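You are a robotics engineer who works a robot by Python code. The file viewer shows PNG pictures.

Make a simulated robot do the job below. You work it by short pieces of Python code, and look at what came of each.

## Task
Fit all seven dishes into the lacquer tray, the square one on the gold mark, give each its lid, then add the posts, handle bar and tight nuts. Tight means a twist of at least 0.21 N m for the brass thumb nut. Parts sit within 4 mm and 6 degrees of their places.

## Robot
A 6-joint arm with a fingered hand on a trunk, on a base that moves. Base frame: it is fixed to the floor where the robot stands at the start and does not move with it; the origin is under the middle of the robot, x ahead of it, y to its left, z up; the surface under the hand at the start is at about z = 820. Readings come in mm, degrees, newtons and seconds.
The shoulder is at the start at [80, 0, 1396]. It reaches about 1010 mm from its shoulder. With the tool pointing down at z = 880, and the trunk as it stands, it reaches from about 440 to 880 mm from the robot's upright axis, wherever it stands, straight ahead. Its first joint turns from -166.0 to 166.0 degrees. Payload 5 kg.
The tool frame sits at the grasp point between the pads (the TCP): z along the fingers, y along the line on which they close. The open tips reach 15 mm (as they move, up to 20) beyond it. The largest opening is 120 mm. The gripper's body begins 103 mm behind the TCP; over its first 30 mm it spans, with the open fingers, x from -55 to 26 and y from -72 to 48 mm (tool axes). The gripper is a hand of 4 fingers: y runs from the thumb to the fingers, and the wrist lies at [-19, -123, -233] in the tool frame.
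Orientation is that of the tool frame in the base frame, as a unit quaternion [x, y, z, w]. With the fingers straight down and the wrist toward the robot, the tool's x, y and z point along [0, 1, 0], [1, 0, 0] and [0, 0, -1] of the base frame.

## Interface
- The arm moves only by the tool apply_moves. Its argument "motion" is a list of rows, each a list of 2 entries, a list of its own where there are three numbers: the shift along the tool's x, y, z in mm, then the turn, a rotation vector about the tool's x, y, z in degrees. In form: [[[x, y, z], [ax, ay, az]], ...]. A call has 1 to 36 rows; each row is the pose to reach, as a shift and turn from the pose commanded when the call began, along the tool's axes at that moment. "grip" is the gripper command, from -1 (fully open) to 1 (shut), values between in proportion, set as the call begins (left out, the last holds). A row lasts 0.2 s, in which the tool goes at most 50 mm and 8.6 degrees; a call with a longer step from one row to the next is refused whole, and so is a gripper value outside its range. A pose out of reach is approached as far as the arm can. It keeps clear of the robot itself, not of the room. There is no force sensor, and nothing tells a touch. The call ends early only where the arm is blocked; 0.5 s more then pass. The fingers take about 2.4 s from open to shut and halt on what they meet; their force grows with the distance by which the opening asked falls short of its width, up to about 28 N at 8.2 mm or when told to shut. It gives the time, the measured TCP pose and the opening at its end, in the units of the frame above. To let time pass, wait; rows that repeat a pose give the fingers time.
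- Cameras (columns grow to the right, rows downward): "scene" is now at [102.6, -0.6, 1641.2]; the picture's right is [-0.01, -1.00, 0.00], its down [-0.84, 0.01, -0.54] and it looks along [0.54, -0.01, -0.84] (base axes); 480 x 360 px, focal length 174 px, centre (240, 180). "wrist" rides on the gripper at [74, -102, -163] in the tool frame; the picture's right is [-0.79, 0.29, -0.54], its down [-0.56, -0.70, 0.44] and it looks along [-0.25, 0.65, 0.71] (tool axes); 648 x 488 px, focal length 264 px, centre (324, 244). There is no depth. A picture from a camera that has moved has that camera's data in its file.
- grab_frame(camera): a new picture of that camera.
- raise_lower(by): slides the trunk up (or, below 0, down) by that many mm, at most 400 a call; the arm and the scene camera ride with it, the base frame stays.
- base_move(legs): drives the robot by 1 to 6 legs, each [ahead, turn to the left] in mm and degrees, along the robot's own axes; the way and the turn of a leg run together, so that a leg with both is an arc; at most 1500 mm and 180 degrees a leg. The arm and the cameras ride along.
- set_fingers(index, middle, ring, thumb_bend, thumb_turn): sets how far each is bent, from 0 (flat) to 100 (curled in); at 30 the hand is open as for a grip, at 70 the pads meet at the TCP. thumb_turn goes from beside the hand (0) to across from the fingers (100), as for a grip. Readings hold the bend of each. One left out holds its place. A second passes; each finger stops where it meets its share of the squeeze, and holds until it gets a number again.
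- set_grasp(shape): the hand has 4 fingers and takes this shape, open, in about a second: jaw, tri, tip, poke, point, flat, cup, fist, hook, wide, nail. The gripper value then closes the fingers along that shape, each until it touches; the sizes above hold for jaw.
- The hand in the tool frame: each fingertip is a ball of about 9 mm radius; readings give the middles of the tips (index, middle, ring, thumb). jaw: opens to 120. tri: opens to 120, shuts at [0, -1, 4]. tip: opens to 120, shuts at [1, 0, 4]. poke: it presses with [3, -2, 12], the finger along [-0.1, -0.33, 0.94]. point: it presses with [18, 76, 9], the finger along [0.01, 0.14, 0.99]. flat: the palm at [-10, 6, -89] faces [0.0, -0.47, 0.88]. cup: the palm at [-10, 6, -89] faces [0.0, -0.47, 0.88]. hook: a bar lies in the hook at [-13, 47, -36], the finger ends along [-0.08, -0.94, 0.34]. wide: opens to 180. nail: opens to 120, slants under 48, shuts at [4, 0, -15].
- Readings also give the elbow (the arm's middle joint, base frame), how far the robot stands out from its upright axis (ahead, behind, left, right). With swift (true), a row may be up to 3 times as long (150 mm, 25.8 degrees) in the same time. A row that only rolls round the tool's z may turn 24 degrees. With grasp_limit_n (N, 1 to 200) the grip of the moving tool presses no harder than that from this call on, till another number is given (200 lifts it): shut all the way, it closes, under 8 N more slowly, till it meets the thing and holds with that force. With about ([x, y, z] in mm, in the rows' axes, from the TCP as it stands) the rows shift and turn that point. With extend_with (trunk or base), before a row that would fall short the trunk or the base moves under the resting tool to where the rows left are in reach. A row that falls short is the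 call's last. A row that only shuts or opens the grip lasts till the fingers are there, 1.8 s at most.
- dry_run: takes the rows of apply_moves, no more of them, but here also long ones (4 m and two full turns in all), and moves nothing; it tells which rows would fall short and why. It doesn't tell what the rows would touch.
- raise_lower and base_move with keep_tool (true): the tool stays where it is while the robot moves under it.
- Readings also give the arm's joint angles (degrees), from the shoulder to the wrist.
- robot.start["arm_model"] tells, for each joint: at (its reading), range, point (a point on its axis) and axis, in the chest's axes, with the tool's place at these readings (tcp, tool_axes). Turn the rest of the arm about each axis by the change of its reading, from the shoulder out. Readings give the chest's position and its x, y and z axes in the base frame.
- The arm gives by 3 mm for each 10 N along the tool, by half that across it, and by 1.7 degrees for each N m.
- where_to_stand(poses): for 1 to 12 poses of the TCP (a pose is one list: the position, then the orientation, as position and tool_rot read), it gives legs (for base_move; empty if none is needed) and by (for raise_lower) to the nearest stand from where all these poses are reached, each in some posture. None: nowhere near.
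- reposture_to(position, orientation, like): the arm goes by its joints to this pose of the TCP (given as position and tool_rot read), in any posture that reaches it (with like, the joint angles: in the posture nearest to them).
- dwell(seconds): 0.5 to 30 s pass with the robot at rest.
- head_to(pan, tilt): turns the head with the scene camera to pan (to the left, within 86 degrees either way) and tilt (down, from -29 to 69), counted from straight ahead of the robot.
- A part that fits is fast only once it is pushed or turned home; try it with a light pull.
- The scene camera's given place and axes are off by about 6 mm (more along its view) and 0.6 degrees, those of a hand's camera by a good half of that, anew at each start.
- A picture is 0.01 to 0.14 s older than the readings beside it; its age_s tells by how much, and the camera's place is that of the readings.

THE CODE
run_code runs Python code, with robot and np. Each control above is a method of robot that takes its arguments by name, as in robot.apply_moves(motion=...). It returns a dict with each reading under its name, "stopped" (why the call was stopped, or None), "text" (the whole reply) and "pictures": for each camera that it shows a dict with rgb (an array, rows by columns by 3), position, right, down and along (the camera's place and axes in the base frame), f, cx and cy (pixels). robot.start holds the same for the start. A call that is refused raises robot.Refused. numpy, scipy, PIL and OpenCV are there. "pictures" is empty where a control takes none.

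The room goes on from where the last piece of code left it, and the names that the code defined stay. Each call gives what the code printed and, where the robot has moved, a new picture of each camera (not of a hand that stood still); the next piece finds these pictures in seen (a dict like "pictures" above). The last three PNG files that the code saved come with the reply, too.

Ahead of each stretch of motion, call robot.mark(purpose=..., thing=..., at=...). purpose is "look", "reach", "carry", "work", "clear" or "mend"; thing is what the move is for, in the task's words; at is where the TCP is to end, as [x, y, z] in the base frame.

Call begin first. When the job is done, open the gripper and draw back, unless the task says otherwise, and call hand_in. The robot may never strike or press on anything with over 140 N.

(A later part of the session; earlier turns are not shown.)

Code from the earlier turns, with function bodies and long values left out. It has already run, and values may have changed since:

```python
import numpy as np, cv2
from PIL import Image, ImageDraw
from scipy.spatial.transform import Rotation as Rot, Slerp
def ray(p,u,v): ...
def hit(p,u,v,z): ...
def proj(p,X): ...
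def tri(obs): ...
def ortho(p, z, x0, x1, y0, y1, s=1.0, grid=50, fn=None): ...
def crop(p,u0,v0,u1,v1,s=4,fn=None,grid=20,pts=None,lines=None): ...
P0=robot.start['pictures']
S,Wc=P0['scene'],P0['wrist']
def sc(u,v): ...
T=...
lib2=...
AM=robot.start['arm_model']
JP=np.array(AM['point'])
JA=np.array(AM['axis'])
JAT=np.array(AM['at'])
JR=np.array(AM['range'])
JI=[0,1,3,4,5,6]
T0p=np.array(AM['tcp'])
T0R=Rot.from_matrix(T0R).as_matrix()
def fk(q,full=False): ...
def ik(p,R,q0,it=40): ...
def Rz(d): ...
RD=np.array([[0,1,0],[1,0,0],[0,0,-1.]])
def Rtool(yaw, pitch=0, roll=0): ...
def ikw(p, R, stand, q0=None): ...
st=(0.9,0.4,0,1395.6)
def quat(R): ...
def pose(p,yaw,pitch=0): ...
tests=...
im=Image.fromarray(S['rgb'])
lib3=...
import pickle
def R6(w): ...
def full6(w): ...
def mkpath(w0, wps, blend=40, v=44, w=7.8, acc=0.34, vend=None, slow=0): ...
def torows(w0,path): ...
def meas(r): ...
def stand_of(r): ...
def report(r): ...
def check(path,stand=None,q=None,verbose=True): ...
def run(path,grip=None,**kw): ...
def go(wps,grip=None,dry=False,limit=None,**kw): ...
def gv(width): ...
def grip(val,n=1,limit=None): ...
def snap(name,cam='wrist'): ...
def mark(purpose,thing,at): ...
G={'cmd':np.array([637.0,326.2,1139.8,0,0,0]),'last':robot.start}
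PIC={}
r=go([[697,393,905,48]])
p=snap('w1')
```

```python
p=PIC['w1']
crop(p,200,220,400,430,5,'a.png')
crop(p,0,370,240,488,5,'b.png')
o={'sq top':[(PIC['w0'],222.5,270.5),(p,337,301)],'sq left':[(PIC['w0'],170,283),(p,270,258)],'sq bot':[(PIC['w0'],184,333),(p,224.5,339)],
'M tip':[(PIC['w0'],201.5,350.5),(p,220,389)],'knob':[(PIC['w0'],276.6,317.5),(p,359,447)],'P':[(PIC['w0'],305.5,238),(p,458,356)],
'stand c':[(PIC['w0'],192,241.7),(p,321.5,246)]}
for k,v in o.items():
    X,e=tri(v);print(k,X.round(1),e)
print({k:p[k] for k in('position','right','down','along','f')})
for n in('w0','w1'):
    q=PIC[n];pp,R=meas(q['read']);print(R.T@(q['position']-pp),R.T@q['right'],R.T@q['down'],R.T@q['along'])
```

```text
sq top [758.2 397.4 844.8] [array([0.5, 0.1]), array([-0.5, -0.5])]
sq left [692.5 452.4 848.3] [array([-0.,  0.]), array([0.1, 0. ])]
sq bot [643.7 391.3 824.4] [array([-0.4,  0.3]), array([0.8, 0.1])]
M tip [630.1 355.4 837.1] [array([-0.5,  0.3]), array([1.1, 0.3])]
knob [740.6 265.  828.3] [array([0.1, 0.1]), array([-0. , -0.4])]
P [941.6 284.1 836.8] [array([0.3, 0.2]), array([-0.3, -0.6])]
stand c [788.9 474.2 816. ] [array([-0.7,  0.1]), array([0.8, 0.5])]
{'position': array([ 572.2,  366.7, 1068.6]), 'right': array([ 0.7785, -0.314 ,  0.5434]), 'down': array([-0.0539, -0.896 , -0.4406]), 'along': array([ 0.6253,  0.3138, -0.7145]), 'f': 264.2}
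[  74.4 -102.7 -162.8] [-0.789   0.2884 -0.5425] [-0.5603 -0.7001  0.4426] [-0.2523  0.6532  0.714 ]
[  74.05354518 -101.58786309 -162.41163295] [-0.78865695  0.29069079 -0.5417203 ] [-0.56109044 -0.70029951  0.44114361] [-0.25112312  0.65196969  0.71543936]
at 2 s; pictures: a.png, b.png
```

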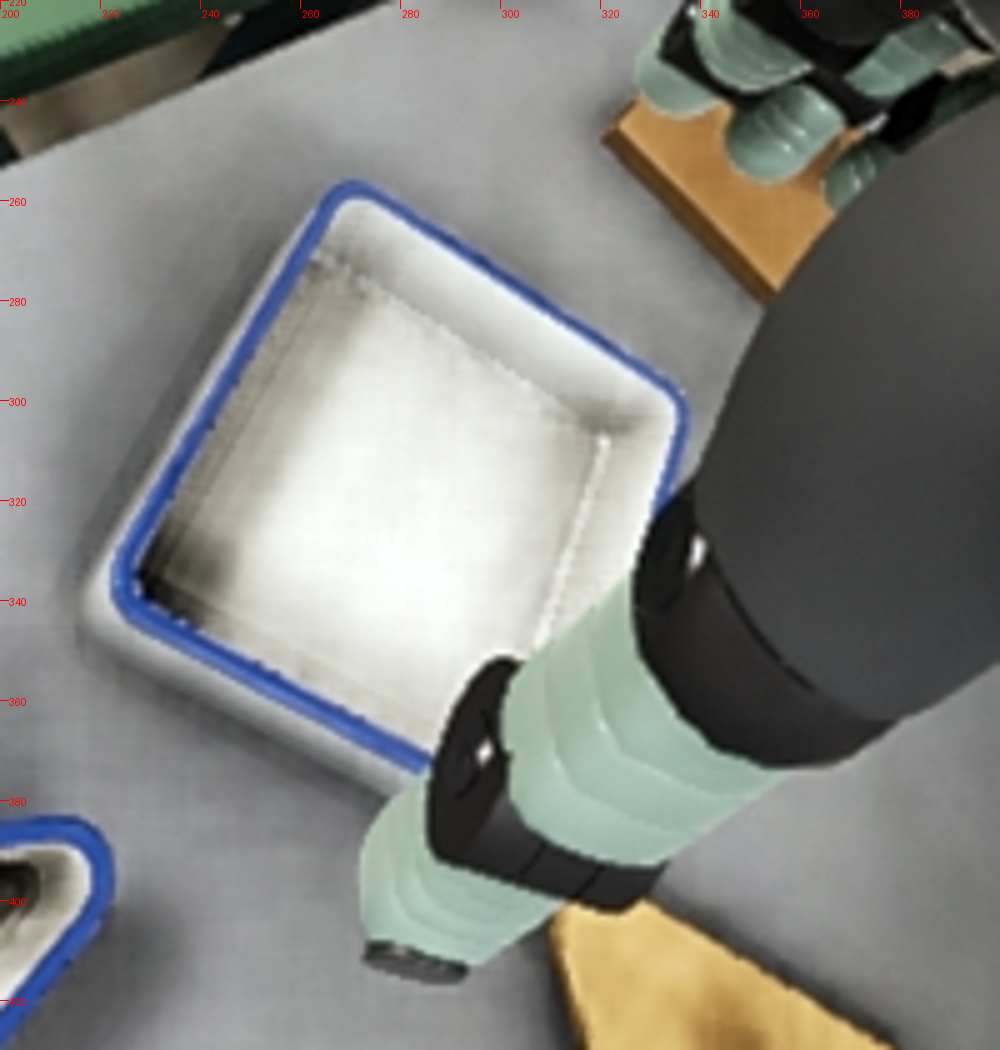

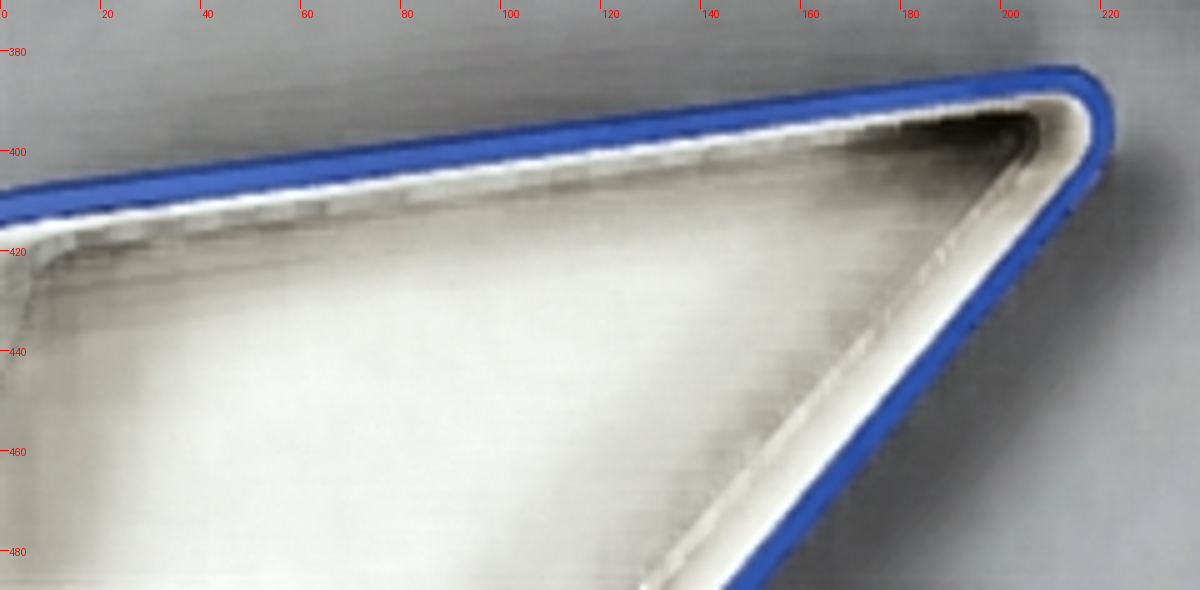

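```python
lib4=r'''
from scipy.optimize import least_squares
from scipy.ndimage import map_coordinates
s2=np.sqrt(2)
def ideal(kind):
    # local x = direction hypotenuse->apex; origin = centroid; unit u
    if kind in 'LMs':
        h={'L':2,'M':s2,'s':1}[kind]
        return np.array([[2*h/3,0],[-h/3,h],[-h/3,-h]])
    if kind=='Q': return np.array([[1,1],[-1,1],[-1,-1],[1,-1]])*s2/2
    if kind=='P': # local x = normal of the long sides (tray Y), local y = -tray X
        return np.array([[0.5,1.5],[-0.5,0.5],[-0.5,-1.5],[0.5,-0.5]])
def inset(V,d):
    n=len(V);E=np.roll(V,-1,0)-V;E=E/np.linalg.norm(E,axis=1)[:,None];N=np.c_[E[:,1],-E[:,0]]
    out=[]
    for i in range(n):
        A=np.array([N[i-1],N[i]]);out.append(np.linalg.solve(A,A@V[i]-d))
    return np.array(out),N
def outline(kind,u,d,rc,ne=24,nc=5):
    C,N=inset(ideal(kind)*u,d+rc);P=[];Nn=[]
    for i in range(len(C)):
        a0=np.arctan2(N[i-1][1],N[i-1][0]);a1=np.arctan2(N[i][1],N[i][0]);da=(a1-a0)%(2*np.pi)
        for a in a0+da*(np.arange(nc)+.5)/nc:
            n=np.array([np.cos(a),np.sin(a)]);P.append(C[i]+rc*n);Nn.append(n)
        for t in (np.arange(ne)+.5)/ne:
            P.append(C[i]*(1-t)+C[(i+1)%len(C)]*t+rc*N[i]);Nn.append(N[i])
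    return np.array(P),np.array(Nn)
def place(P,ps):
    # ps = x,y,z,yaw[,tiltx,tilty] (tilts about base axes, degrees)
    R=Rz(ps[3])
    if len(ps)>4: R=Rot.from_rotvec([ps[4],ps[5],0],degrees=True).as_matrix()@R
    P=np.asarray(P,float)
    if P.shape[1]==2:P=np.c_[P,np.zeros(len(P))]
    return P@R.T+np.array(ps[:3])
def camadj(p,c,c2=None):
    R=np.array([p['right'],p['down'],p['along']]).T;R=Rot.from_matrix(R).as_matrix()
    c=np.array(c,float)
    if c2 is not None:c=c+np.r_[c2,np.zeros(len(c)-6)]
    pos=np.array(p['position'])+R@c[:3];R=R@Rot.from_rotvec(c[3:6],degrees=True).as_matrix()
    return dict(p,position=pos,right=R[:,0],down=R[:,1],along=R[:,2],f=p['f']*(1+(c[6] if len(c)>6 else 0)))
def blue(p):
    a=p['rgb'].astype(float);return a[...,2]-0.5*(a[...,0]+a[...,1])
def samp(img,uv): return map_coordinates(img,[uv[...,1]-0.5,uv[...,0]-0.5],order=1,mode='constant',cval=np.nan)
def ridge(p,X,Xn,rng=5,thr=35):
    B=blue(p);uv=proj(p,X);T=np.roll(X,-1,0)-np.roll(X,1,0);t=proj(p,X+0.01*T)-uv;t/=np.linalg.norm(t,axis=1)[:,None]
    n=np.c_[t[:,1],-t[:,0]];out=[]
    dep=(X-p['position'])@p['along']
    for i in range(len(X)):
        if dep[i]<30: continue
        wpx=max(2.5,3.2*p['f']/dep[i])
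        s=np.arange(-rng-wpx,rng+wpx+.01,0.25)
        pr=np.mean([samp(B,uv[i]+s[:,None]*n[i]+k*t[i]) for k in(-0.7,0,0.7)],0)
        if np.isnan(pr).any(): continue
        sc=pr*np.exp(-0.5*(s/(rng+1))**2)*(np.abs(s)<=rng);k=np.argmax(sc)
        while 0<k<len(s)-1 and max(pr[k-1],pr[k+1])>pr[k]: k+=1 if pr[k+1]>pr[k-1] else -1
        if pr[k]<thr: continue
        h=pr[k]*0.5;a=k;b=k
        while a>0 and pr[a]>h:a-=1
        while b<len(s)-1 and pr[b]>h:b+=1
        if pr[a]>h or pr[b]>h or (b-a)*0.25>2*wpx+1: continue
        sa=s[a]+0.25*(h-pr[a])/(pr[a+1]-pr[a]);sb=s[b]-0.25*(h-pr[b])/(pr[b-1]-pr[b])
        out.append((i,uv[i]+n[i]*(sa+sb)/2,n[i],sb-sa))
    if not out: return None
    return tuple(np.array(z) for z in zip(*out))
'''
open('lib4.py','w').write(lib4); exec(lib4)
poses={'Q':[697,393,848,48.],'M':[553,338,848,121.],'P':[935,190,848,19.]}
kinds={'Q':'Q','M':'M','P':'P'}
sh=np.array([60,3.,5.]);cal=np.zeros(6);Z=848.
for it in range(6):
    obs=[]
    for n in('w0','w1'):
        pc=camadj(PIC[n],cal)
        for k in poses:
            X=place(outline(kinds[k],*sh)[0],poses[k]);o=ridge(pc,X,None,rng=6 if it<2 else 2.5)
            if o is not None: obs.append((n,k,o))
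    K=list(poses)
    def res(x):
        sh=x[:3];cal=x[3:9];Z=x[9];out=[cal[:3]/2.5,cal[3:]/0.25]
        for n,k,o in obs:
            i=K.index(k);ps=[x[10+3*i],x[11+3*i],Z,x[12+3*i]]
            X=place(outline(kinds[k],*sh)[0],ps)[o[0]]
            out.append(((proj(camadj(PIC[n],cal),X)-o[1])*o[2]).sum(1)/0.5)
        return np.concatenate(out)
    x0=np.r_[sh,cal,Z,np.concatenate([[poses[k][0],poses[k][1],poses[k][3]] for k in K])]
    f=least_squares(res,x0,loss='soft_l1');x=f.x;sh=x[:3];cal=x[3:9];Z=x[9]
    for i,k in enumerate(K): poses[k]=[x[10+3*i],x[11+3*i],Z,x[12+3*i]]
print(sh.round(2),cal.round(2),{k:np.round(v,1) for k,v in poses.items()},np.std(f.fun)*0.5,[(n,k,len(o[0])) for n,k,o in obs])
L=[place(outline(kinds[k],*sh)[0],poses[k]) for k in K]
crop(camadj(PIC['w1'],cal),0,220,540,488,2.5,'a.png',lines=L)
crop(camadj(PIC['w0'],cal),120,225,380,488,4,'b.png',lines=L)
```

```text
[65.09  1.96  7.85] [ 0.04  0.45 -0.25 -0.26  0.03 -0.19] {'Q': array([695.4, 391.3, 848.4,  48. ]), 'M': array([548.9, 333.8, 848.4, 121.5]), 'P': array([922.9, 199.9, 848.4,  16.2])} 0.14471185983721513 [('w0', 'Q', 108), ('w0', 'M', 87), ('w0', 'P', 2), ('w1', 'Q', 87), ('w1', 'M', 37), ('w1', 'P', 50)]
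at 2 s; pictures: a.png, b.png
```

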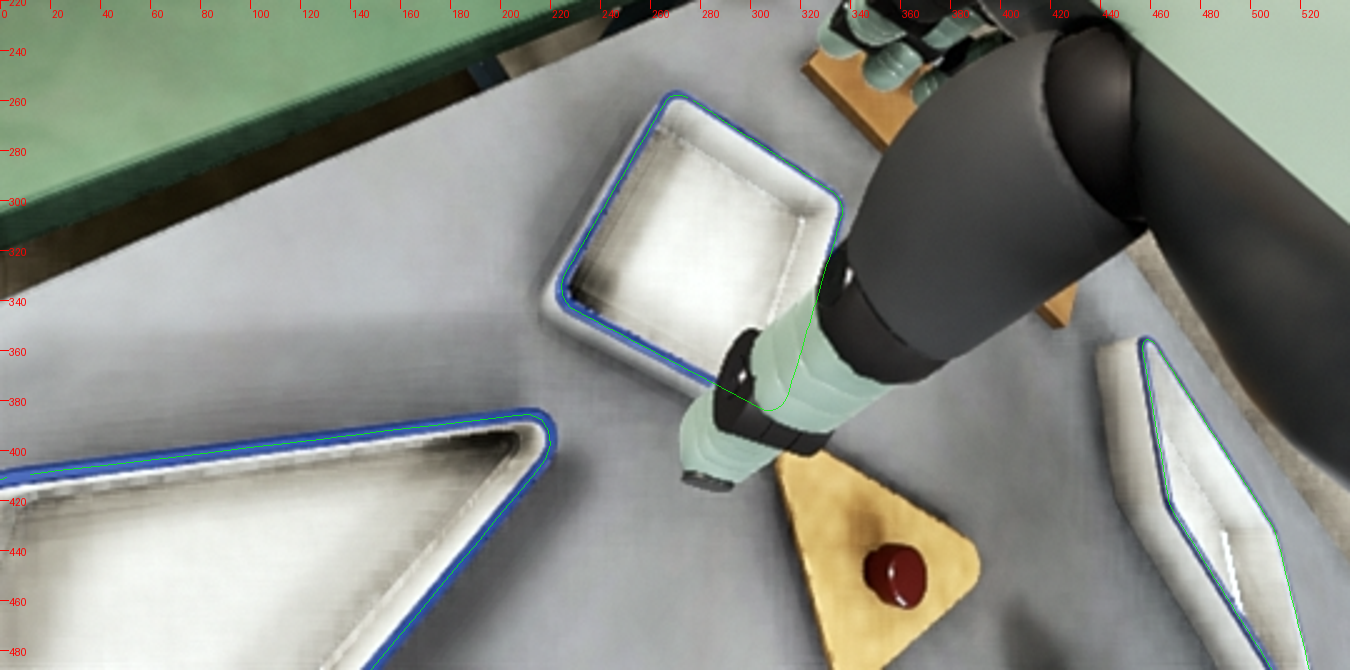

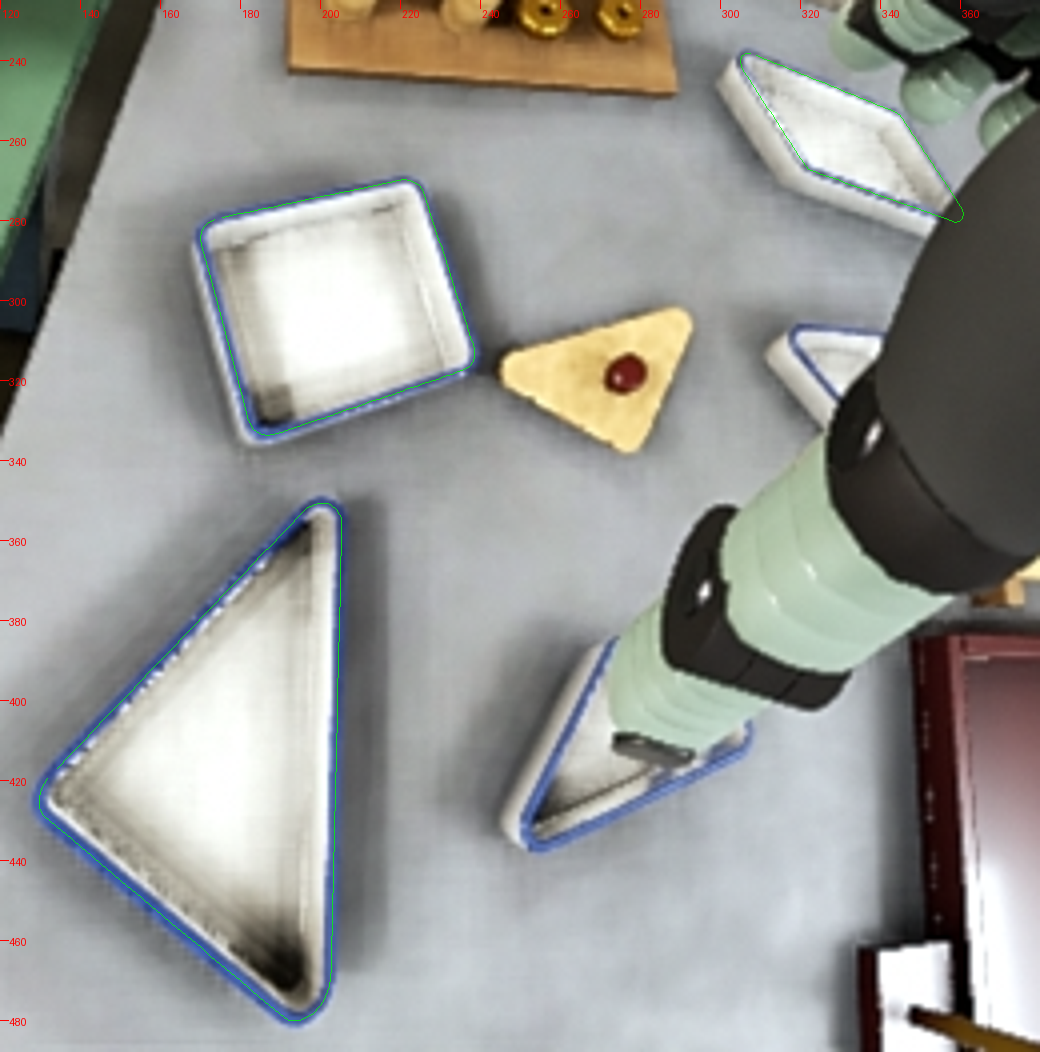

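```python
r=go([[692.7,395.2,875,48.2],[692.7,395.2,841.5,48.2]],grip=gv(110),vend=12,slow=30)
p=snap('w2')
r=grip(1,limit=16)
print(r['fingertips'],r['bend'])
p=snap('w3')
crop(PIC['w2'],150,170,450,430,4,'a.png');crop(PIC['w3'],150,170,450,430,4,'b.png')
```

```text
rows 5 ik err 0.0 qmin [-28.  37.   0.  56.  13. -67. -24.] qmax [-28.  37.   0.  64.  14. -59. -22.] maxstep 3.0
t 3.8 pos [690.6 395.3 843.4] err [-2.1  0.1  1.9] roterr [-0.04 -0.11  0.07] w 110.9 q [-28.1, 36.7, 0.0, 57.0, 13.9, -59.1, -23.6] chest [0.8, 0.3, 1395.6] stopped None
t 5.3 pos [691.1 395.8 843.5] err [-1.6  0.6  2. ] roterr [-0.04 -0.11 -0.04] w 89.8 q [-28.1, 36.8, 0.0, 56.8, 13.9, -59.1, -23.6] chest [0.9, 0.4, 1395.6] stopped None
[[7.5, 52.2, 5.9], [-14.8, 52.5, 4.9], [-35.7, 51.5, -0.2], [0.2, -55.8, 4.3]] [41.0, 41.0, 42.0, 40.0, 99.0]
at 5 s; pictures: scene, wrist, a.png, b.png
```

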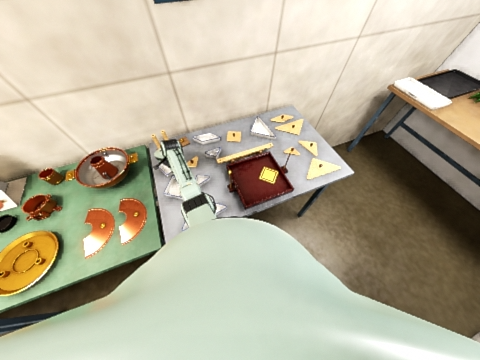

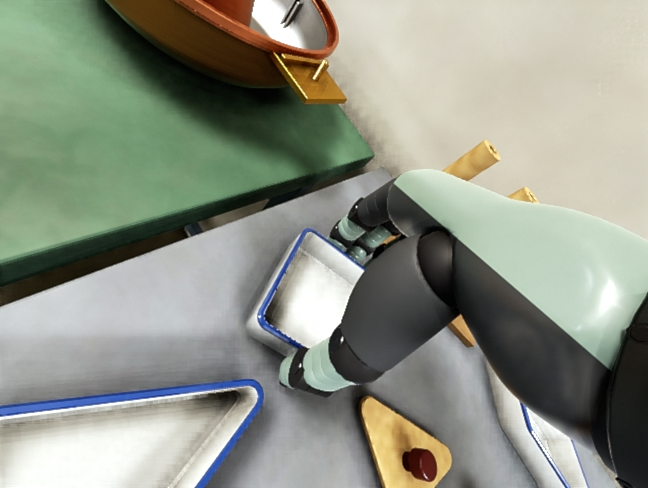

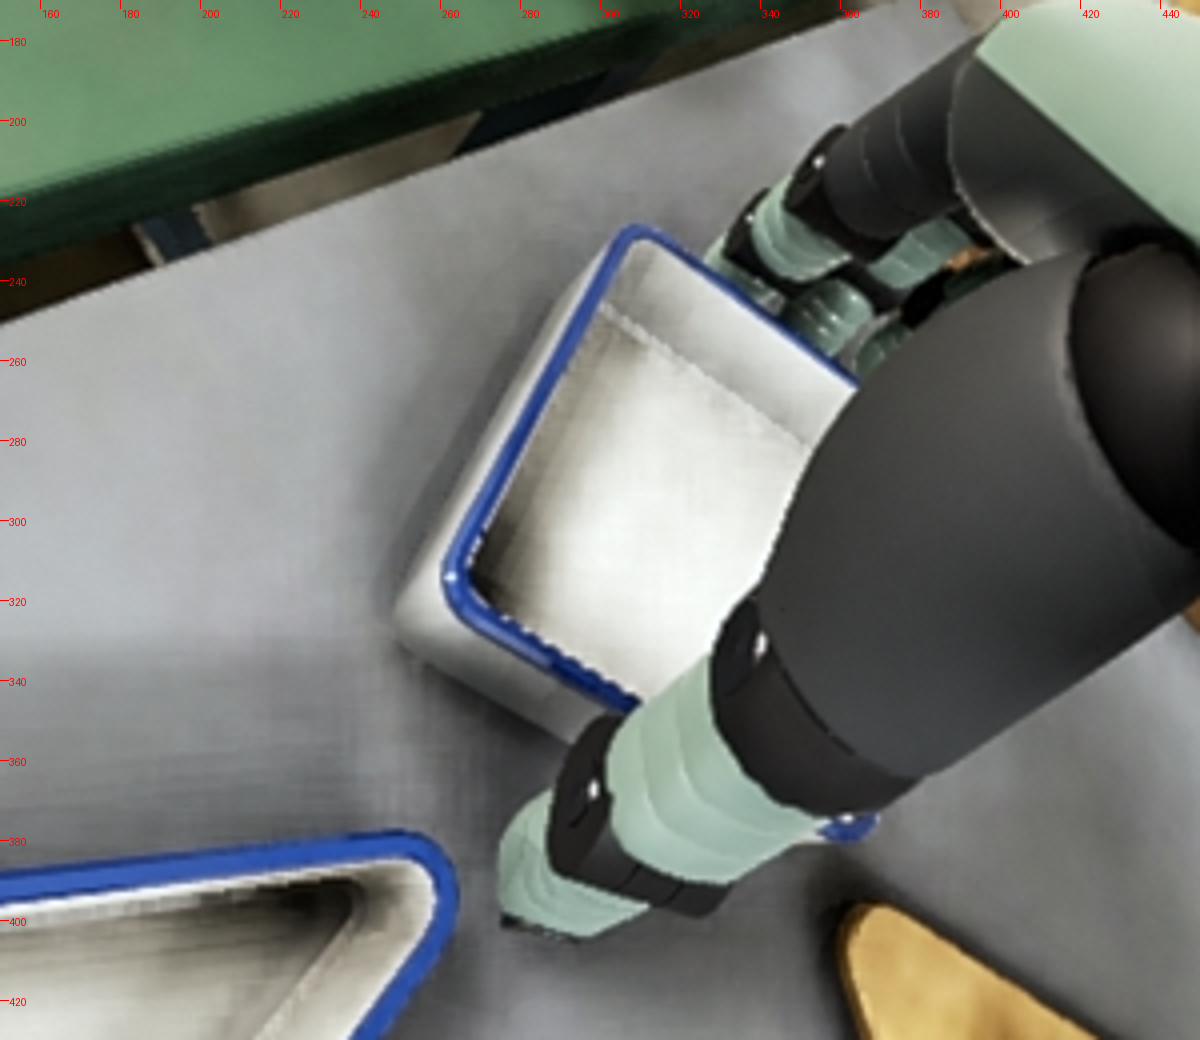

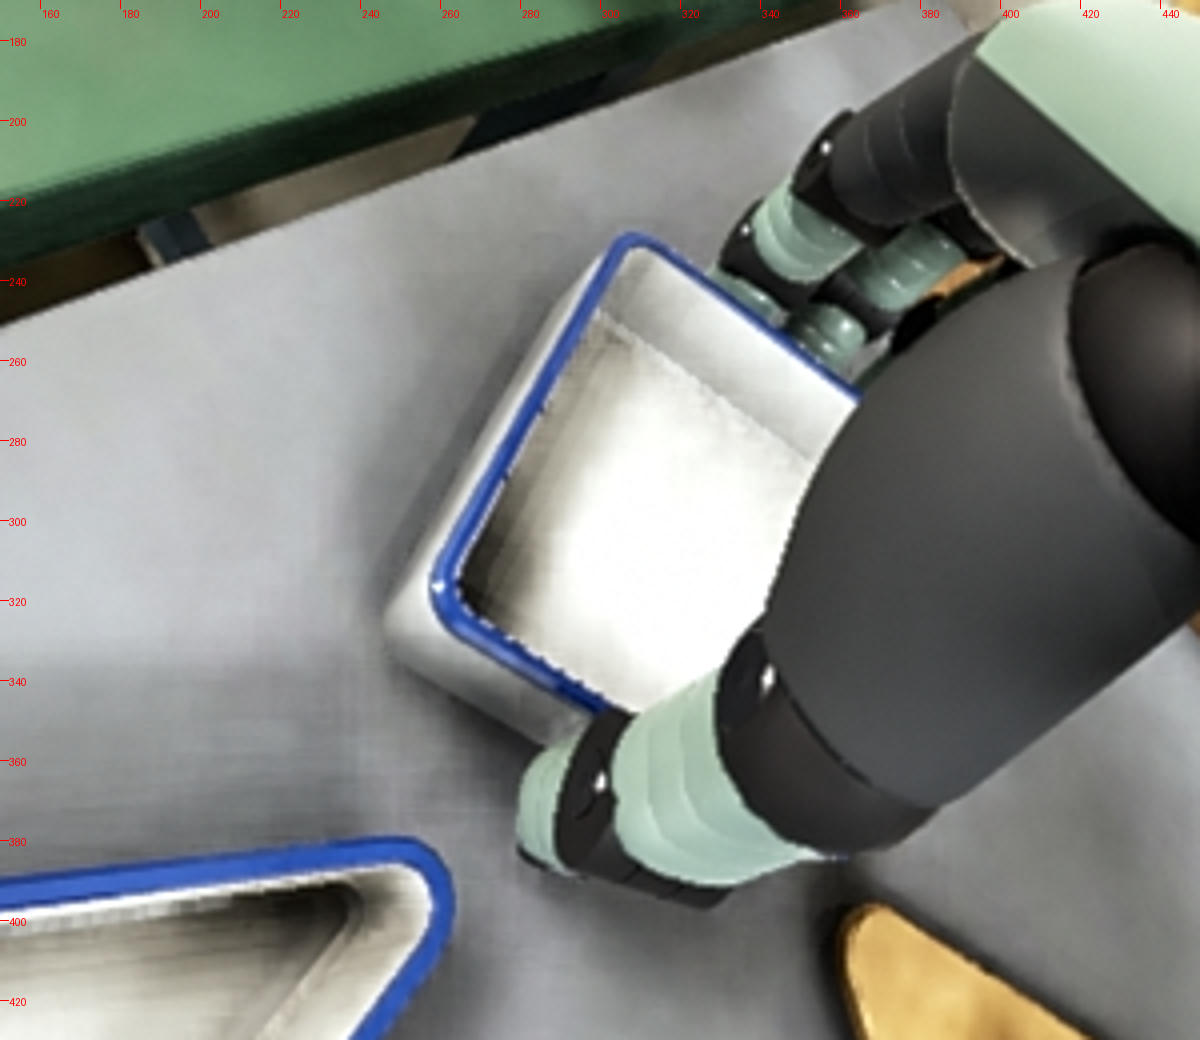

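```python
mark('carry','square dish',[647,-166,852])
r=go([[692.7,395.2,930,48.2],[715,60,955,5],[655,-155,945,-24.5],[648.5,-165,915,-24.5]],blend=[50,150,30])
p=snap('w4');ps=snap('s4','scene')
crop(p,0,0,648,488,2,'a.png',grid=50)
```

```text
rows 18 ik err 0.0 qmin [-28.  16.   0.  58.  -5. -87. -23.] qmax [ 16.  37.   0. 105.  14. -61.   8.] maxstep 7.5
t 9.3 pos [ 648.  -165.1  914.3] err [-0.5 -0.1 -0.7] roterr [-0.07 -0.32  0.  ] w 85.2 q [16.5, 16.2, 0.0, 102.9, -4.8, -82.2, 7.1] chest [1.1, -0.8, 1395.3] stopped None
at 9 s; pictures: scene, wrist, a.png
```

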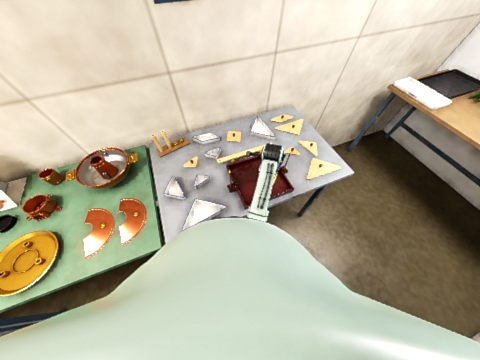

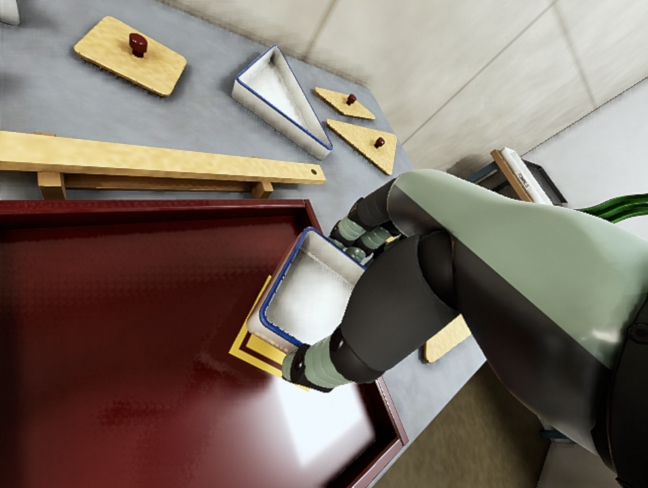

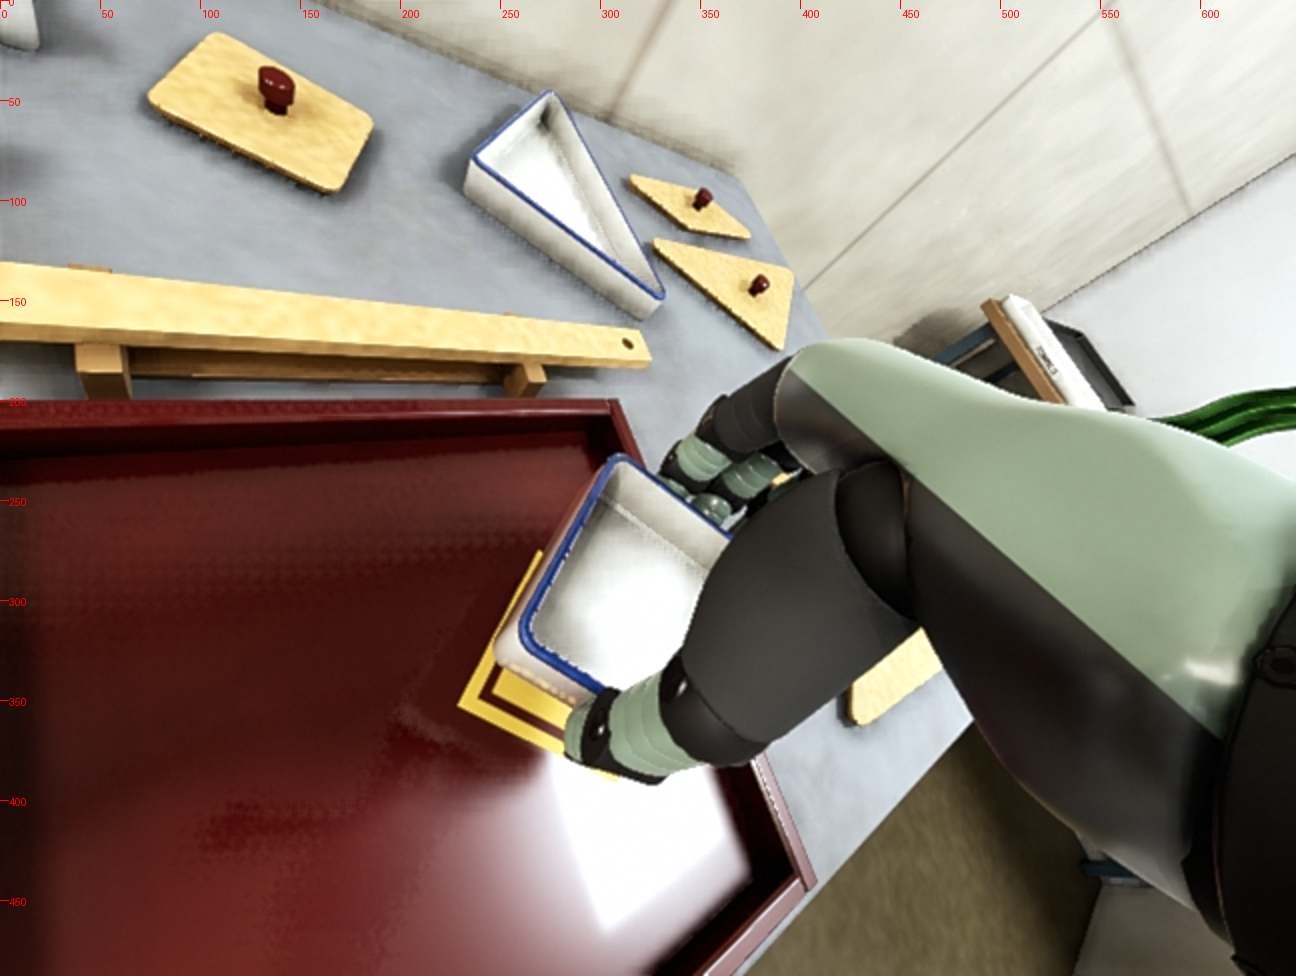

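```python
print(r['fingertips'],r['bend'])
p=PIC['w4']
crop(p,210,190,420,410,5,'a.png')
crop(p,300,360,440,488,7,'b.png')
crop(PIC['s4'],150,100,300,240,7,'c.png')
def fitdish(p,kind,ps,free=(0,1,2,3,4,5),its=5,rng=6,thr=35,verbose=False):
    ps=np.array(list(ps)+[0]*(6-len(ps)),float);O=outline(kind,*sh)[0];free=list(free)
    for it in range(its):
        o=ridge(p,place(O,ps),None,rng=rng if it<2 else 2.5,thr=thr)
        def res(x):
            q=ps.copy();q[free]=x
            return ((proj(p,place(O[o[0]],q))-o[1])*o[2]).sum(1)/0.4
        f=least_squares(res,ps[free],loss='soft_l1');ps[free]=f.x
    sd=np.sqrt(np.diag(np.linalg.inv(f.jac.T@f.jac)))
    if verbose: print(kind,ps.round(1),'n',len(o[0]),'rms',(np.std(f.fun)*.4).round(2),'sd',sd.round(2))
    return ps
for n,ps in(('w2',poses['Q']),('w3',poses['Q']),('w4',[645,-169,920,-24.5])):
    q=fitdish(camadj(PIC[n],cal),'Q',ps,verbose=True)
    pp,R=meas(PIC[n]['read']);print(R.T@(q[:3]-pp),R.T@np.r_[q[4:],0])
```

```text
[[7.0, 50.8, 5.1], [-14.4, 51.0, 4.6], [-35.6, 51.6, -0.4], [-0.7, -52.3, 4.1]] [42.0, 42.0, 42.0, 42.0, 99.0]
Q [6.965e+02 3.925e+02 8.497e+02 4.750e+01 1.000e-01 5.000e-01] n 66 rms 0.11 sd [0.19 0.08 0.28 0.12 0.21 0.27]
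[-6.32632493  1.85790185 -6.33418166] [ 3.05130427e-01  4.61844144e-01 -2.41370013e-04]
Q [6.962e+02 3.922e+02 8.474e+02 4.690e+01 5.000e-01 1.000e-01] n 62 rms 0.12 sd [2.43 1.32 4.6  0.56 2.19 1.16]
[-6.25271396  0.74137799 -3.90065682] [-0.2954186   0.45852269  0.0008794 ]
Q [ 6.481e+02 -1.729e+02  9.177e+02 -2.580e+01  1.000e-01 -2.000e+00] n 56 rms 0.12 sd [1.95 1.86 4.4  0.55 0.51 2.38]
[-7.07488133  3.36436406 -3.36865991] [-1.78135085  0.94377908  0.00307973]
at 9 s; pictures: a.png, b.png, c.png
```

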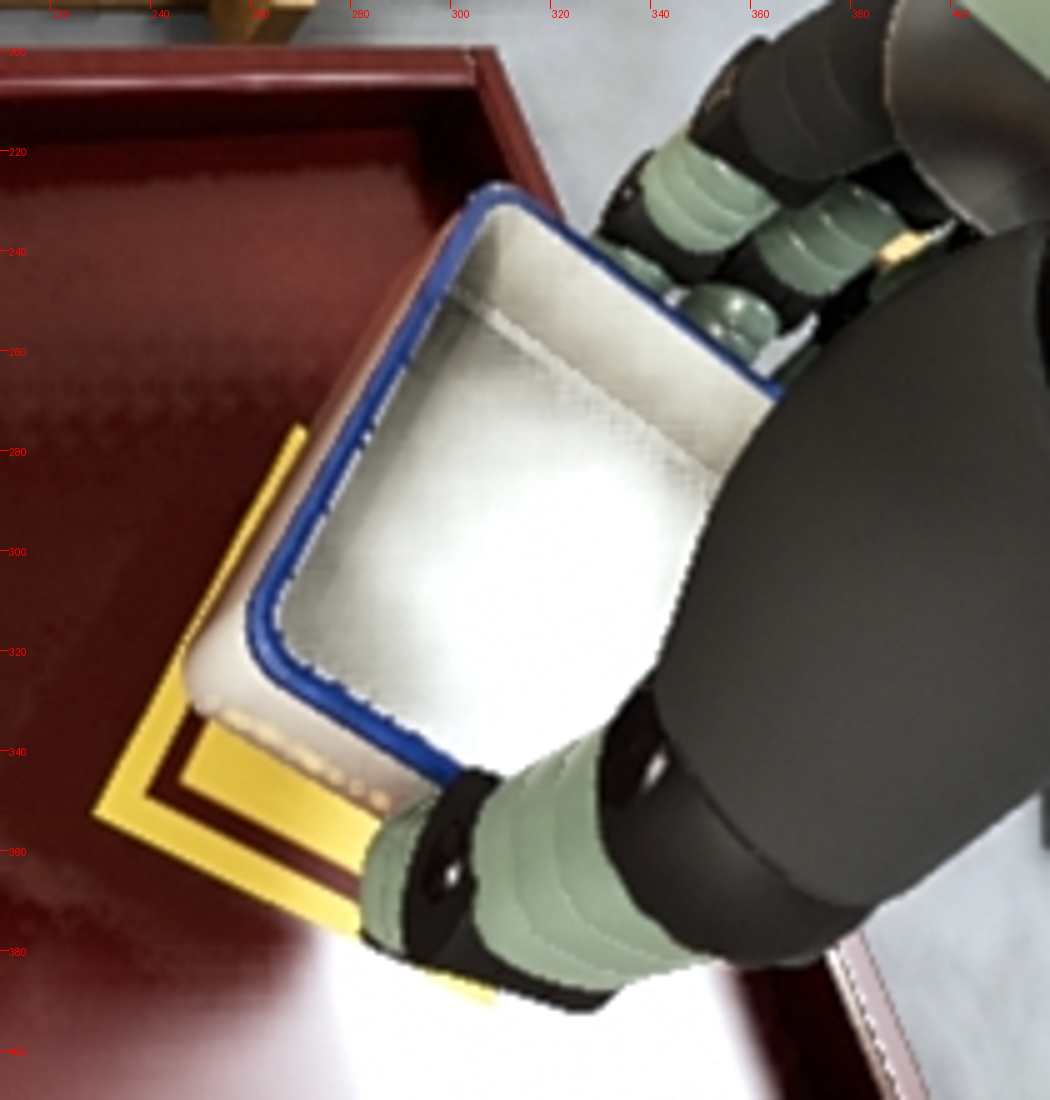

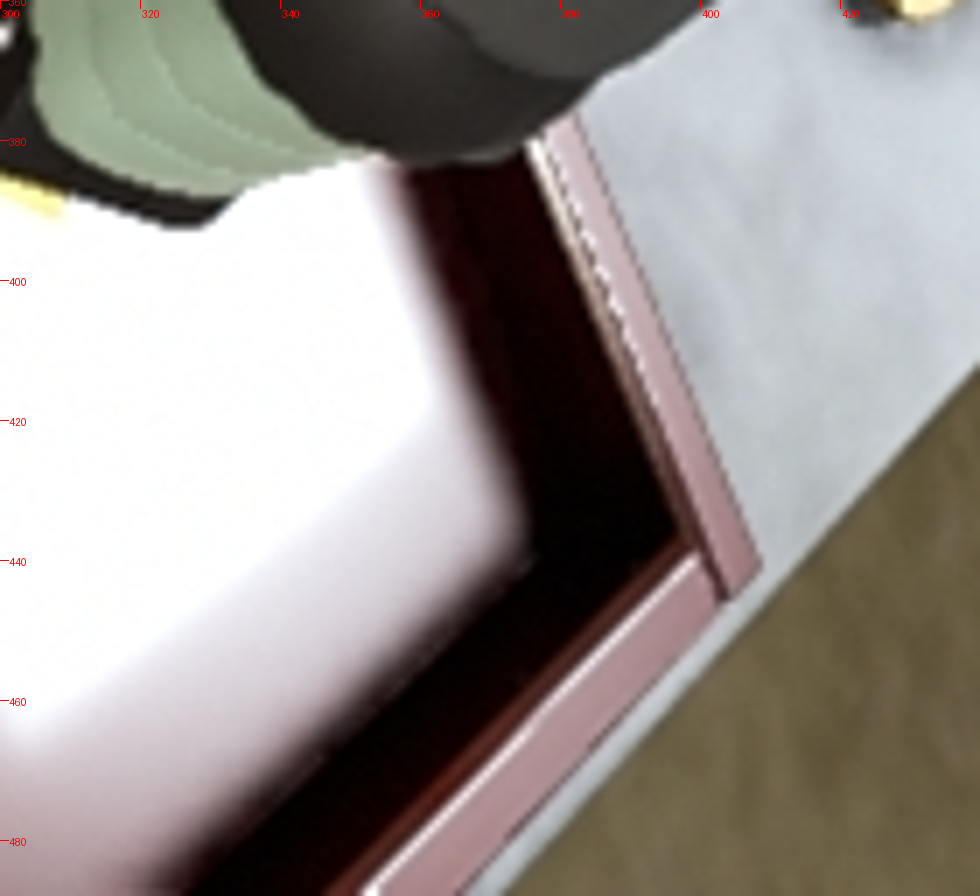

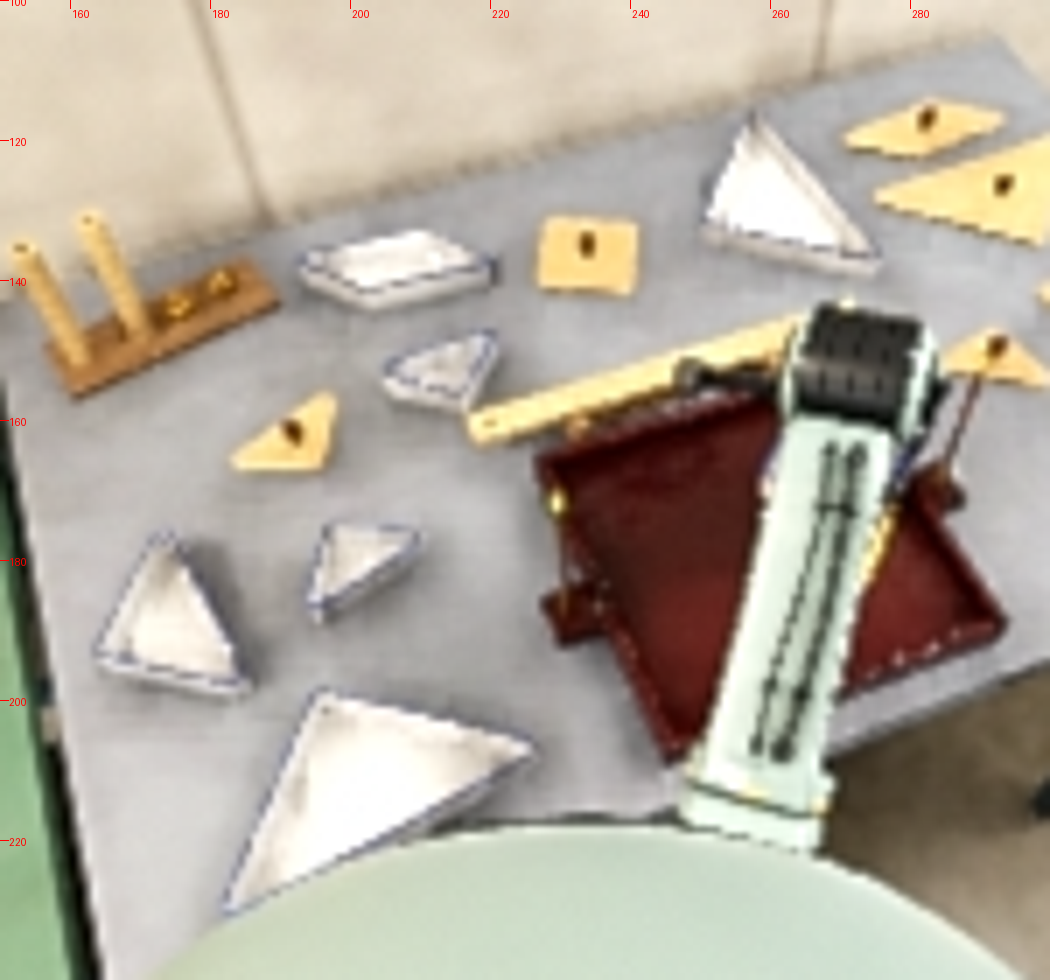

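```python
for n in('w0','w1','w2','w3','w4'):
    q=PIC[n];pp,R=meas(q['read']);print(n,q['position'],q['along'],(R.T@(q['position']-pp)).round(2),(R.T@q['right']).round(4),(R.T@q['along']).round(4),q['age_s'])
lib5=r'''
class BA:
    def __init__(s): s.V={};s.pri={};s.blocks={}
    def var(s,k,v,sd=None,mean=None):
        if k not in s.V:
            s.V[k]=np.atleast_1d(np.array(v,float))
            if sd is not None: s.pri[k]=(s.V[k].copy() if mean is None else np.array(mean,float),np.broadcast_to(np.array(sd,float),s.V[k].shape).copy())
    def cam(s,n):
        p=PIC[n];s.var('n_'+n,np.zeros(6),NOISE);return camadj(p,s.V['cal_'+p['cam']],s.V['n_'+n])
    def camkeys(s,n):
        s.cam(n);return ['cal_'+PIC[n]['cam'],'n_'+n]
    def add(s,name,keys,f): s.blocks[name]=(keys,f)
    def solve(s,its=4,free=None):
        K=[k for k in s.V if free is None or k in free];off={};n=0
        for k in K: off[k]=n;n+=len(s.V[k])
        for it in range(its):
            H=np.eye(n)*1e-6;g=np.zeros(n)
            for k in K:
                if k in s.pri:
                    m,sd=s.pri[k];i=np.arange(len(m))+off[k];H[i,i]+=1/sd**2;g[i]+=(s.V[k]-m)/sd**2
            for name,(keys,f) in s.blocks.items():
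                if not any(k in off for k in keys): continue
                vals=[s.V[k].copy() for k in keys];r=f(*vals);J=[];idx=[]
                for k,v in zip(keys,vals):
                    if k not in off: continue
                    for j in range(len(v)):
                        v[j]+=1e-4;J.append((f(*vals)-r)/1e-4);v[j]-=1e-4;idx.append(off[k]+j)
                J=np.array(J).T;w=1/(1+(r/2)**2)**0.5
                H[np.ix_(idx,idx)]+=J.T@(J*w[:,None]);g[idx]+=J.T@(r*w)
            dx=-np.linalg.solve(H,g)
            for k in K: s.V[k]+=dx[off[k]:off[k]+len(s.V[k])]
        sd=np.sqrt(np.diag(np.linalg.inv(H)));s.sd={k:sd[off[k]:off[k]+len(s.V[k])] for k in K}
    def show(s,*ks):
        for k in ks: print(k,np.round(s.V[k],2).tolist(),'+-',np.round(s.sd.get(k,0),2).tolist())
    def rms(s,sel=''):
        print({n:(len(r),round(float(np.sqrt(np.mean(r**2))),2)) for n,(keys,f) in s.blocks.items() if sel in n for r in [f(*[s.V[k] for k in keys])]})
    # geometry functions: fn(*values of keys)->points
    def addpts(s,name,n,keys,fn,uv,sd=0.6):
        uv=np.array(uv,float);p=PIC[n]
        s.add(name,s.camkeys(n)+keys,lambda c,c2,*v:((proj(camadj(p,c,c2),fn(*v))-uv)/sd).ravel())
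    def addnorm(s,name,n,keys,fn,o,sd):
        p=PIC[n]
        s.add(name,s.camkeys(n)+keys,lambda c,c2,*v:((proj(camadj(p,c,c2),fn(*v)[o[0]])-o[1])*o[2]).sum(1)/sd)
    def dishfn(s,kind,zk):
        if zk: return lambda sh,ps,z:place(outline(kind,*sh)[0],[ps[0],ps[1],z[0],ps[2]])
        return lambda sh,ps:place(outline(kind,*sh)[0],ps)
    def adddish(s,n,key,kind,zk='zrim',rng=3,thr=30,sd=0.5):
        keys=['sh',key]+([zk] if zk else []);fn=s.dishfn(kind,zk)
        o=ridge(s.cam(n),fn(*[s.V[k] for k in keys]),None,rng=rng,thr=thr)
        if o is not None and len(o[0])>5: s.addnorm(n+':'+key,n,keys,fn,o,sd)
    def addedge(s,name,n,keys,fn,chan,rng=2.5,thr=8,sd=0.6,box=None):
        # fn gives points along one straight edge or curve; chan(rgb)->image; strongest step near it
        o=edges(s.cam(n),fn(*[s.V[k] for k in keys]),chan,rng,thr,box)
        if o is not None and len(o[0])>2: s.addnorm(n+':'+name,n,keys,fn,o,sd)
        return o
def edges(p,X,chan,rng=2.5,thr=8,box=None,sign=0):
    I=chan(p['rgb'].astype(float));uv=proj(p,X);T=np.gradient(X,axis=0);t=proj(p,X+0.01*T)-uv;t/=np.linalg.norm(t,axis=1)[:,None]
    n=np.c_[t[:,1],-t[:,0]];out=[];s=np.arange(-rng-1,rng+1.01,0.25);dep=(X-p['position'])@p['along']
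    for i in range(len(X)):
        if dep[i]<30 or (box is not None and not box(uv[i])): continue
        pr=np.mean([samp(I,uv[i]+s[:,None]*n[i]+k*t[i]) for k in(-1,0,1)],0)
        if np.isnan(pr).any(): continue
        g=(pr[4:]-pr[:-4]);g=np.abs(g) if sign==0 else g*sign
        ss=s[2:-2];k=np.argmax(g)
        if g[k]<thr or k<2 or k>len(g)-3: continue
        a,b=max(0,k-4),min(len(g),k+5);w=np.clip(g[a:b]-0.5*g[k],0,None)
        out.append((i,uv[i]+n[i]*(w@ss[a:b]/w.sum()),n[i]))
    return tuple(np.array(z) for z in zip(*out)) if out else None
NOISE=[.4,.4,.4,.08,.08,.08]
def TXY(tr,XY,z):
    # tray frame: X to the right, Y away; origin at its middle
    XY=np.atleast_2d(np.array(XY,float));return place(np.c_[XY[:,1],-XY[:,0]],[tr[0],tr[1],z,tr[2]])
def seg(a,b,n=20): return np.array(a,float)+np.linspace(0,1,n)[:,None]*(np.array(b,float)-np.array(a,float))
'''
open('lib5.py','w').write(lib5); exec(lib5)
B=BA()
B.var('cal_wrist',np.zeros(7),[2.2,2.2,2.2,.25,.25,.25,.002]);B.var('cal_scene',np.zeros(7),[4,4,7,.4,.4,.4,.002])
B.var('sh',sh);B.var('zrim',848.4)
B.var('Q0',[695.4,391.3,48]);B.var('M0',[548.9,333.8,121.5]);B.var('P0',[922.9,199.9,16.2])
def tri_init(p,pix,z=848.4):
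    V=np.array([hit(p,u,v,z)[:2] for u,v in pix]);m=(V[1]+V[2])/2;d=V[0]-m;h=V[1]-V[2];n=np.array([h[1],-h[0]]);n*=np.sign(n@d)
    return list(V.mean(0))+[np.degrees(np.arctan2(n[1],n[0]))]
B.var('L2',tri_init(PIC['w4'],[(236,79),(275,45),(332,149)]))
B.var('L1',tri_init(PIC['s4'],[(195,198.5),(227,207),(181.5,231)]))
B.var('s1',tri_init(PIC['s4'],[(196.5,174.8),(211,176),(194.5,188)]))
B.var('s2',tri_init(PIC['s4'],[(216.5,156.5),(204,153),(221,147)]))
print({k:B.V[k].round(1) for k in('L1','L2','s1','s2')})
# tray: half outer, rim z, floor z, mark offset, mark half diagonal
B.var('tray',[625,-110,20.5]);B.var('tg',[141,857,828,65,60])
def trayc(tr,g): return np.r_[TXY(tr,[[-g[0],g[0]],[g[0],g[0]],[g[0],-g[0]],[-g[0],-g[0]]],g[1]),TXY(tr,[[g[3],g[4]],[g[3]-g[4],0],[g[3],-g[4]],[g[3]+g[4],0]],g[2])]
B.addpts('w4:tp','w4',['tray','tg'],lambda a,b:trayc(a,b)[[1,2,4,5]],[(309,199.3),(409,441),(269.8,274.3),(228.5,352.3)])
B.addpts('w0:tp','w0',['tray','tg'],lambda a,b:trayc(a,b)[[0,1,4,5,7]],[(357.4,383.6),(445.6,385.2),(425.6,426),(412,464.4),(449.6,458)])
for it in range(4):
    rg=6 if it<2 else 2.5
    for n,ks in {'w0':['Q0','M0','P0'],'w1':['Q0','M0','P0'],'w2':['Q0','M0','P0'],'w3':['M0','P0'],'w4':['L2']}.items():
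        for k in ks: B.adddish(n,k,k[0],rng=rg,thr=20)
    B.solve(free=[k for k in B.V if k not in('L1','s1','s2')])
B.show('cal_wrist','sh','zrim','Q0','M0','P0','L2','tray','tg',*[k for k in B.V if k[:2]=='n_']);B.rms()
```

```text
w0 [ 534.3  400.6 1302.6] [ 0.6532 -0.2523 -0.714 ] [  74.4 -102.7 -162.8] [-0.789   0.2884 -0.5425] [-0.2523  0.6532  0.714 ] 0.033
w1 [ 572.2  366.7 1068.6] [ 0.6253  0.3138 -0.7145] [  74.05 -101.59 -162.41] [-0.7887  0.2907 -0.5417] [-0.2511  0.652   0.7154] 0.033
w2 [ 567.   368.  1005.9] [ 0.6237  0.3193 -0.7135] [  73.77 -102.53 -162.71] [-0.7897  0.2882 -0.5415] [-0.2516  0.6529  0.7144] 0.026
w3 [ 568.2  369.2 1005.1] [ 0.6233  0.3186 -0.7141] [  73.52 -101.68 -161.81] [-0.7894  0.2899 -0.5411] [-0.2505  0.6526  0.715 ] 0.026
w4 [ 585.4  -55.8 1077.4] [ 0.4934 -0.4995 -0.7121] [  73.7  -101.38 -163.57] [-0.7902  0.2891 -0.5405] [-0.2508  0.6521  0.7154] 0.043
{'L1': array([425.8, 181.3,  29.5]), 'L2': array([1017.8, -158.6,  116.1]), 's1': array([610.4, 205.6,  42.8]), 's2': array([ 804.8,  148.1, -154.6])}
cal_wrist [-1.72, -3.74, 1.03, -0.49, -0.54, -0.72, 0.0] +- [1.38, 1.23, 1.7, 0.1, 0.1, 0.11, 0.0]
sh [62.22, 0.34, 7.83] +- [0.57, 0.32, 0.08]
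zrim [848.49] +- [2.32]
Q0 [693.41, 396.14, 48.21] +- [0.96, 1.0, 0.17]
M0 [547.76, 337.15, 122.01] +- [0.85, 0.79, 0.15]
P0 [919.76, 207.16, 17.72] +- [1.19, 1.62, 0.25]
L2 [1006.16, -153.54, 116.39] +- [1.92, 1.81, 0.24]
tray [620.37, -113.09, 21.96] +- [1.19, 1.41, 0.2]
tg [141.21, 848.3, 823.5, 68.12, 61.45] +- [0.9, 2.79, 3.5, 1.59, 0.78]
n_w4 [-0.23, 0.26, 0.12, -0.04, -0.09, 0.02] +- [0.39, 0.39, 0.39, 0.07, 0.07, 0.07]
n_w0 [0.21, -0.24, 0.26, -0.02, -0.06, -0.07] +- [0.39, 0.39, 0.39, 0.06, 0.06, 0.06]
n_w1 [1.31, 0.06, -0.16, 0.15, -0.11, 0.22] +- [0.28, 0.29, 0.28, 0.06, 0.05, 0.05]
n_w2 [-1.38, -0.09, 0.94, -0.23, 0.19, -0.11] +- [0.28, 0.28, 0.29, 0.06, 0.06, 0.05]
n_w3 [0.02, -0.11, -1.12, 0.09, 0.01, -0.13] +- [0.29, 0.29, 0.32, 0.07, 0.06, 0.06]
{'w4:tp': (8, 0.64), 'w0:tp': (10, 0.96), 'w0:Q0': (116, 0.52), 'w0:M0': (87, 0.35), 'w0:P0': (50, 0.7), 'w1:Q0': (88, 0.62), 'w1:M0': (38, 0.55), 'w1:P0': (85, 0.59), 'w2:Q0': (68, 1.79), 'w2:M0': (33, 0.99), 'w2:P0': (39, 1.48), 'w3:M0': (33, 0.45), 'w3:P0': (41, 1.1), 'w4:L2': (67, 0.53)}
at 9 s; pictures: none, as the robot has not moved
```

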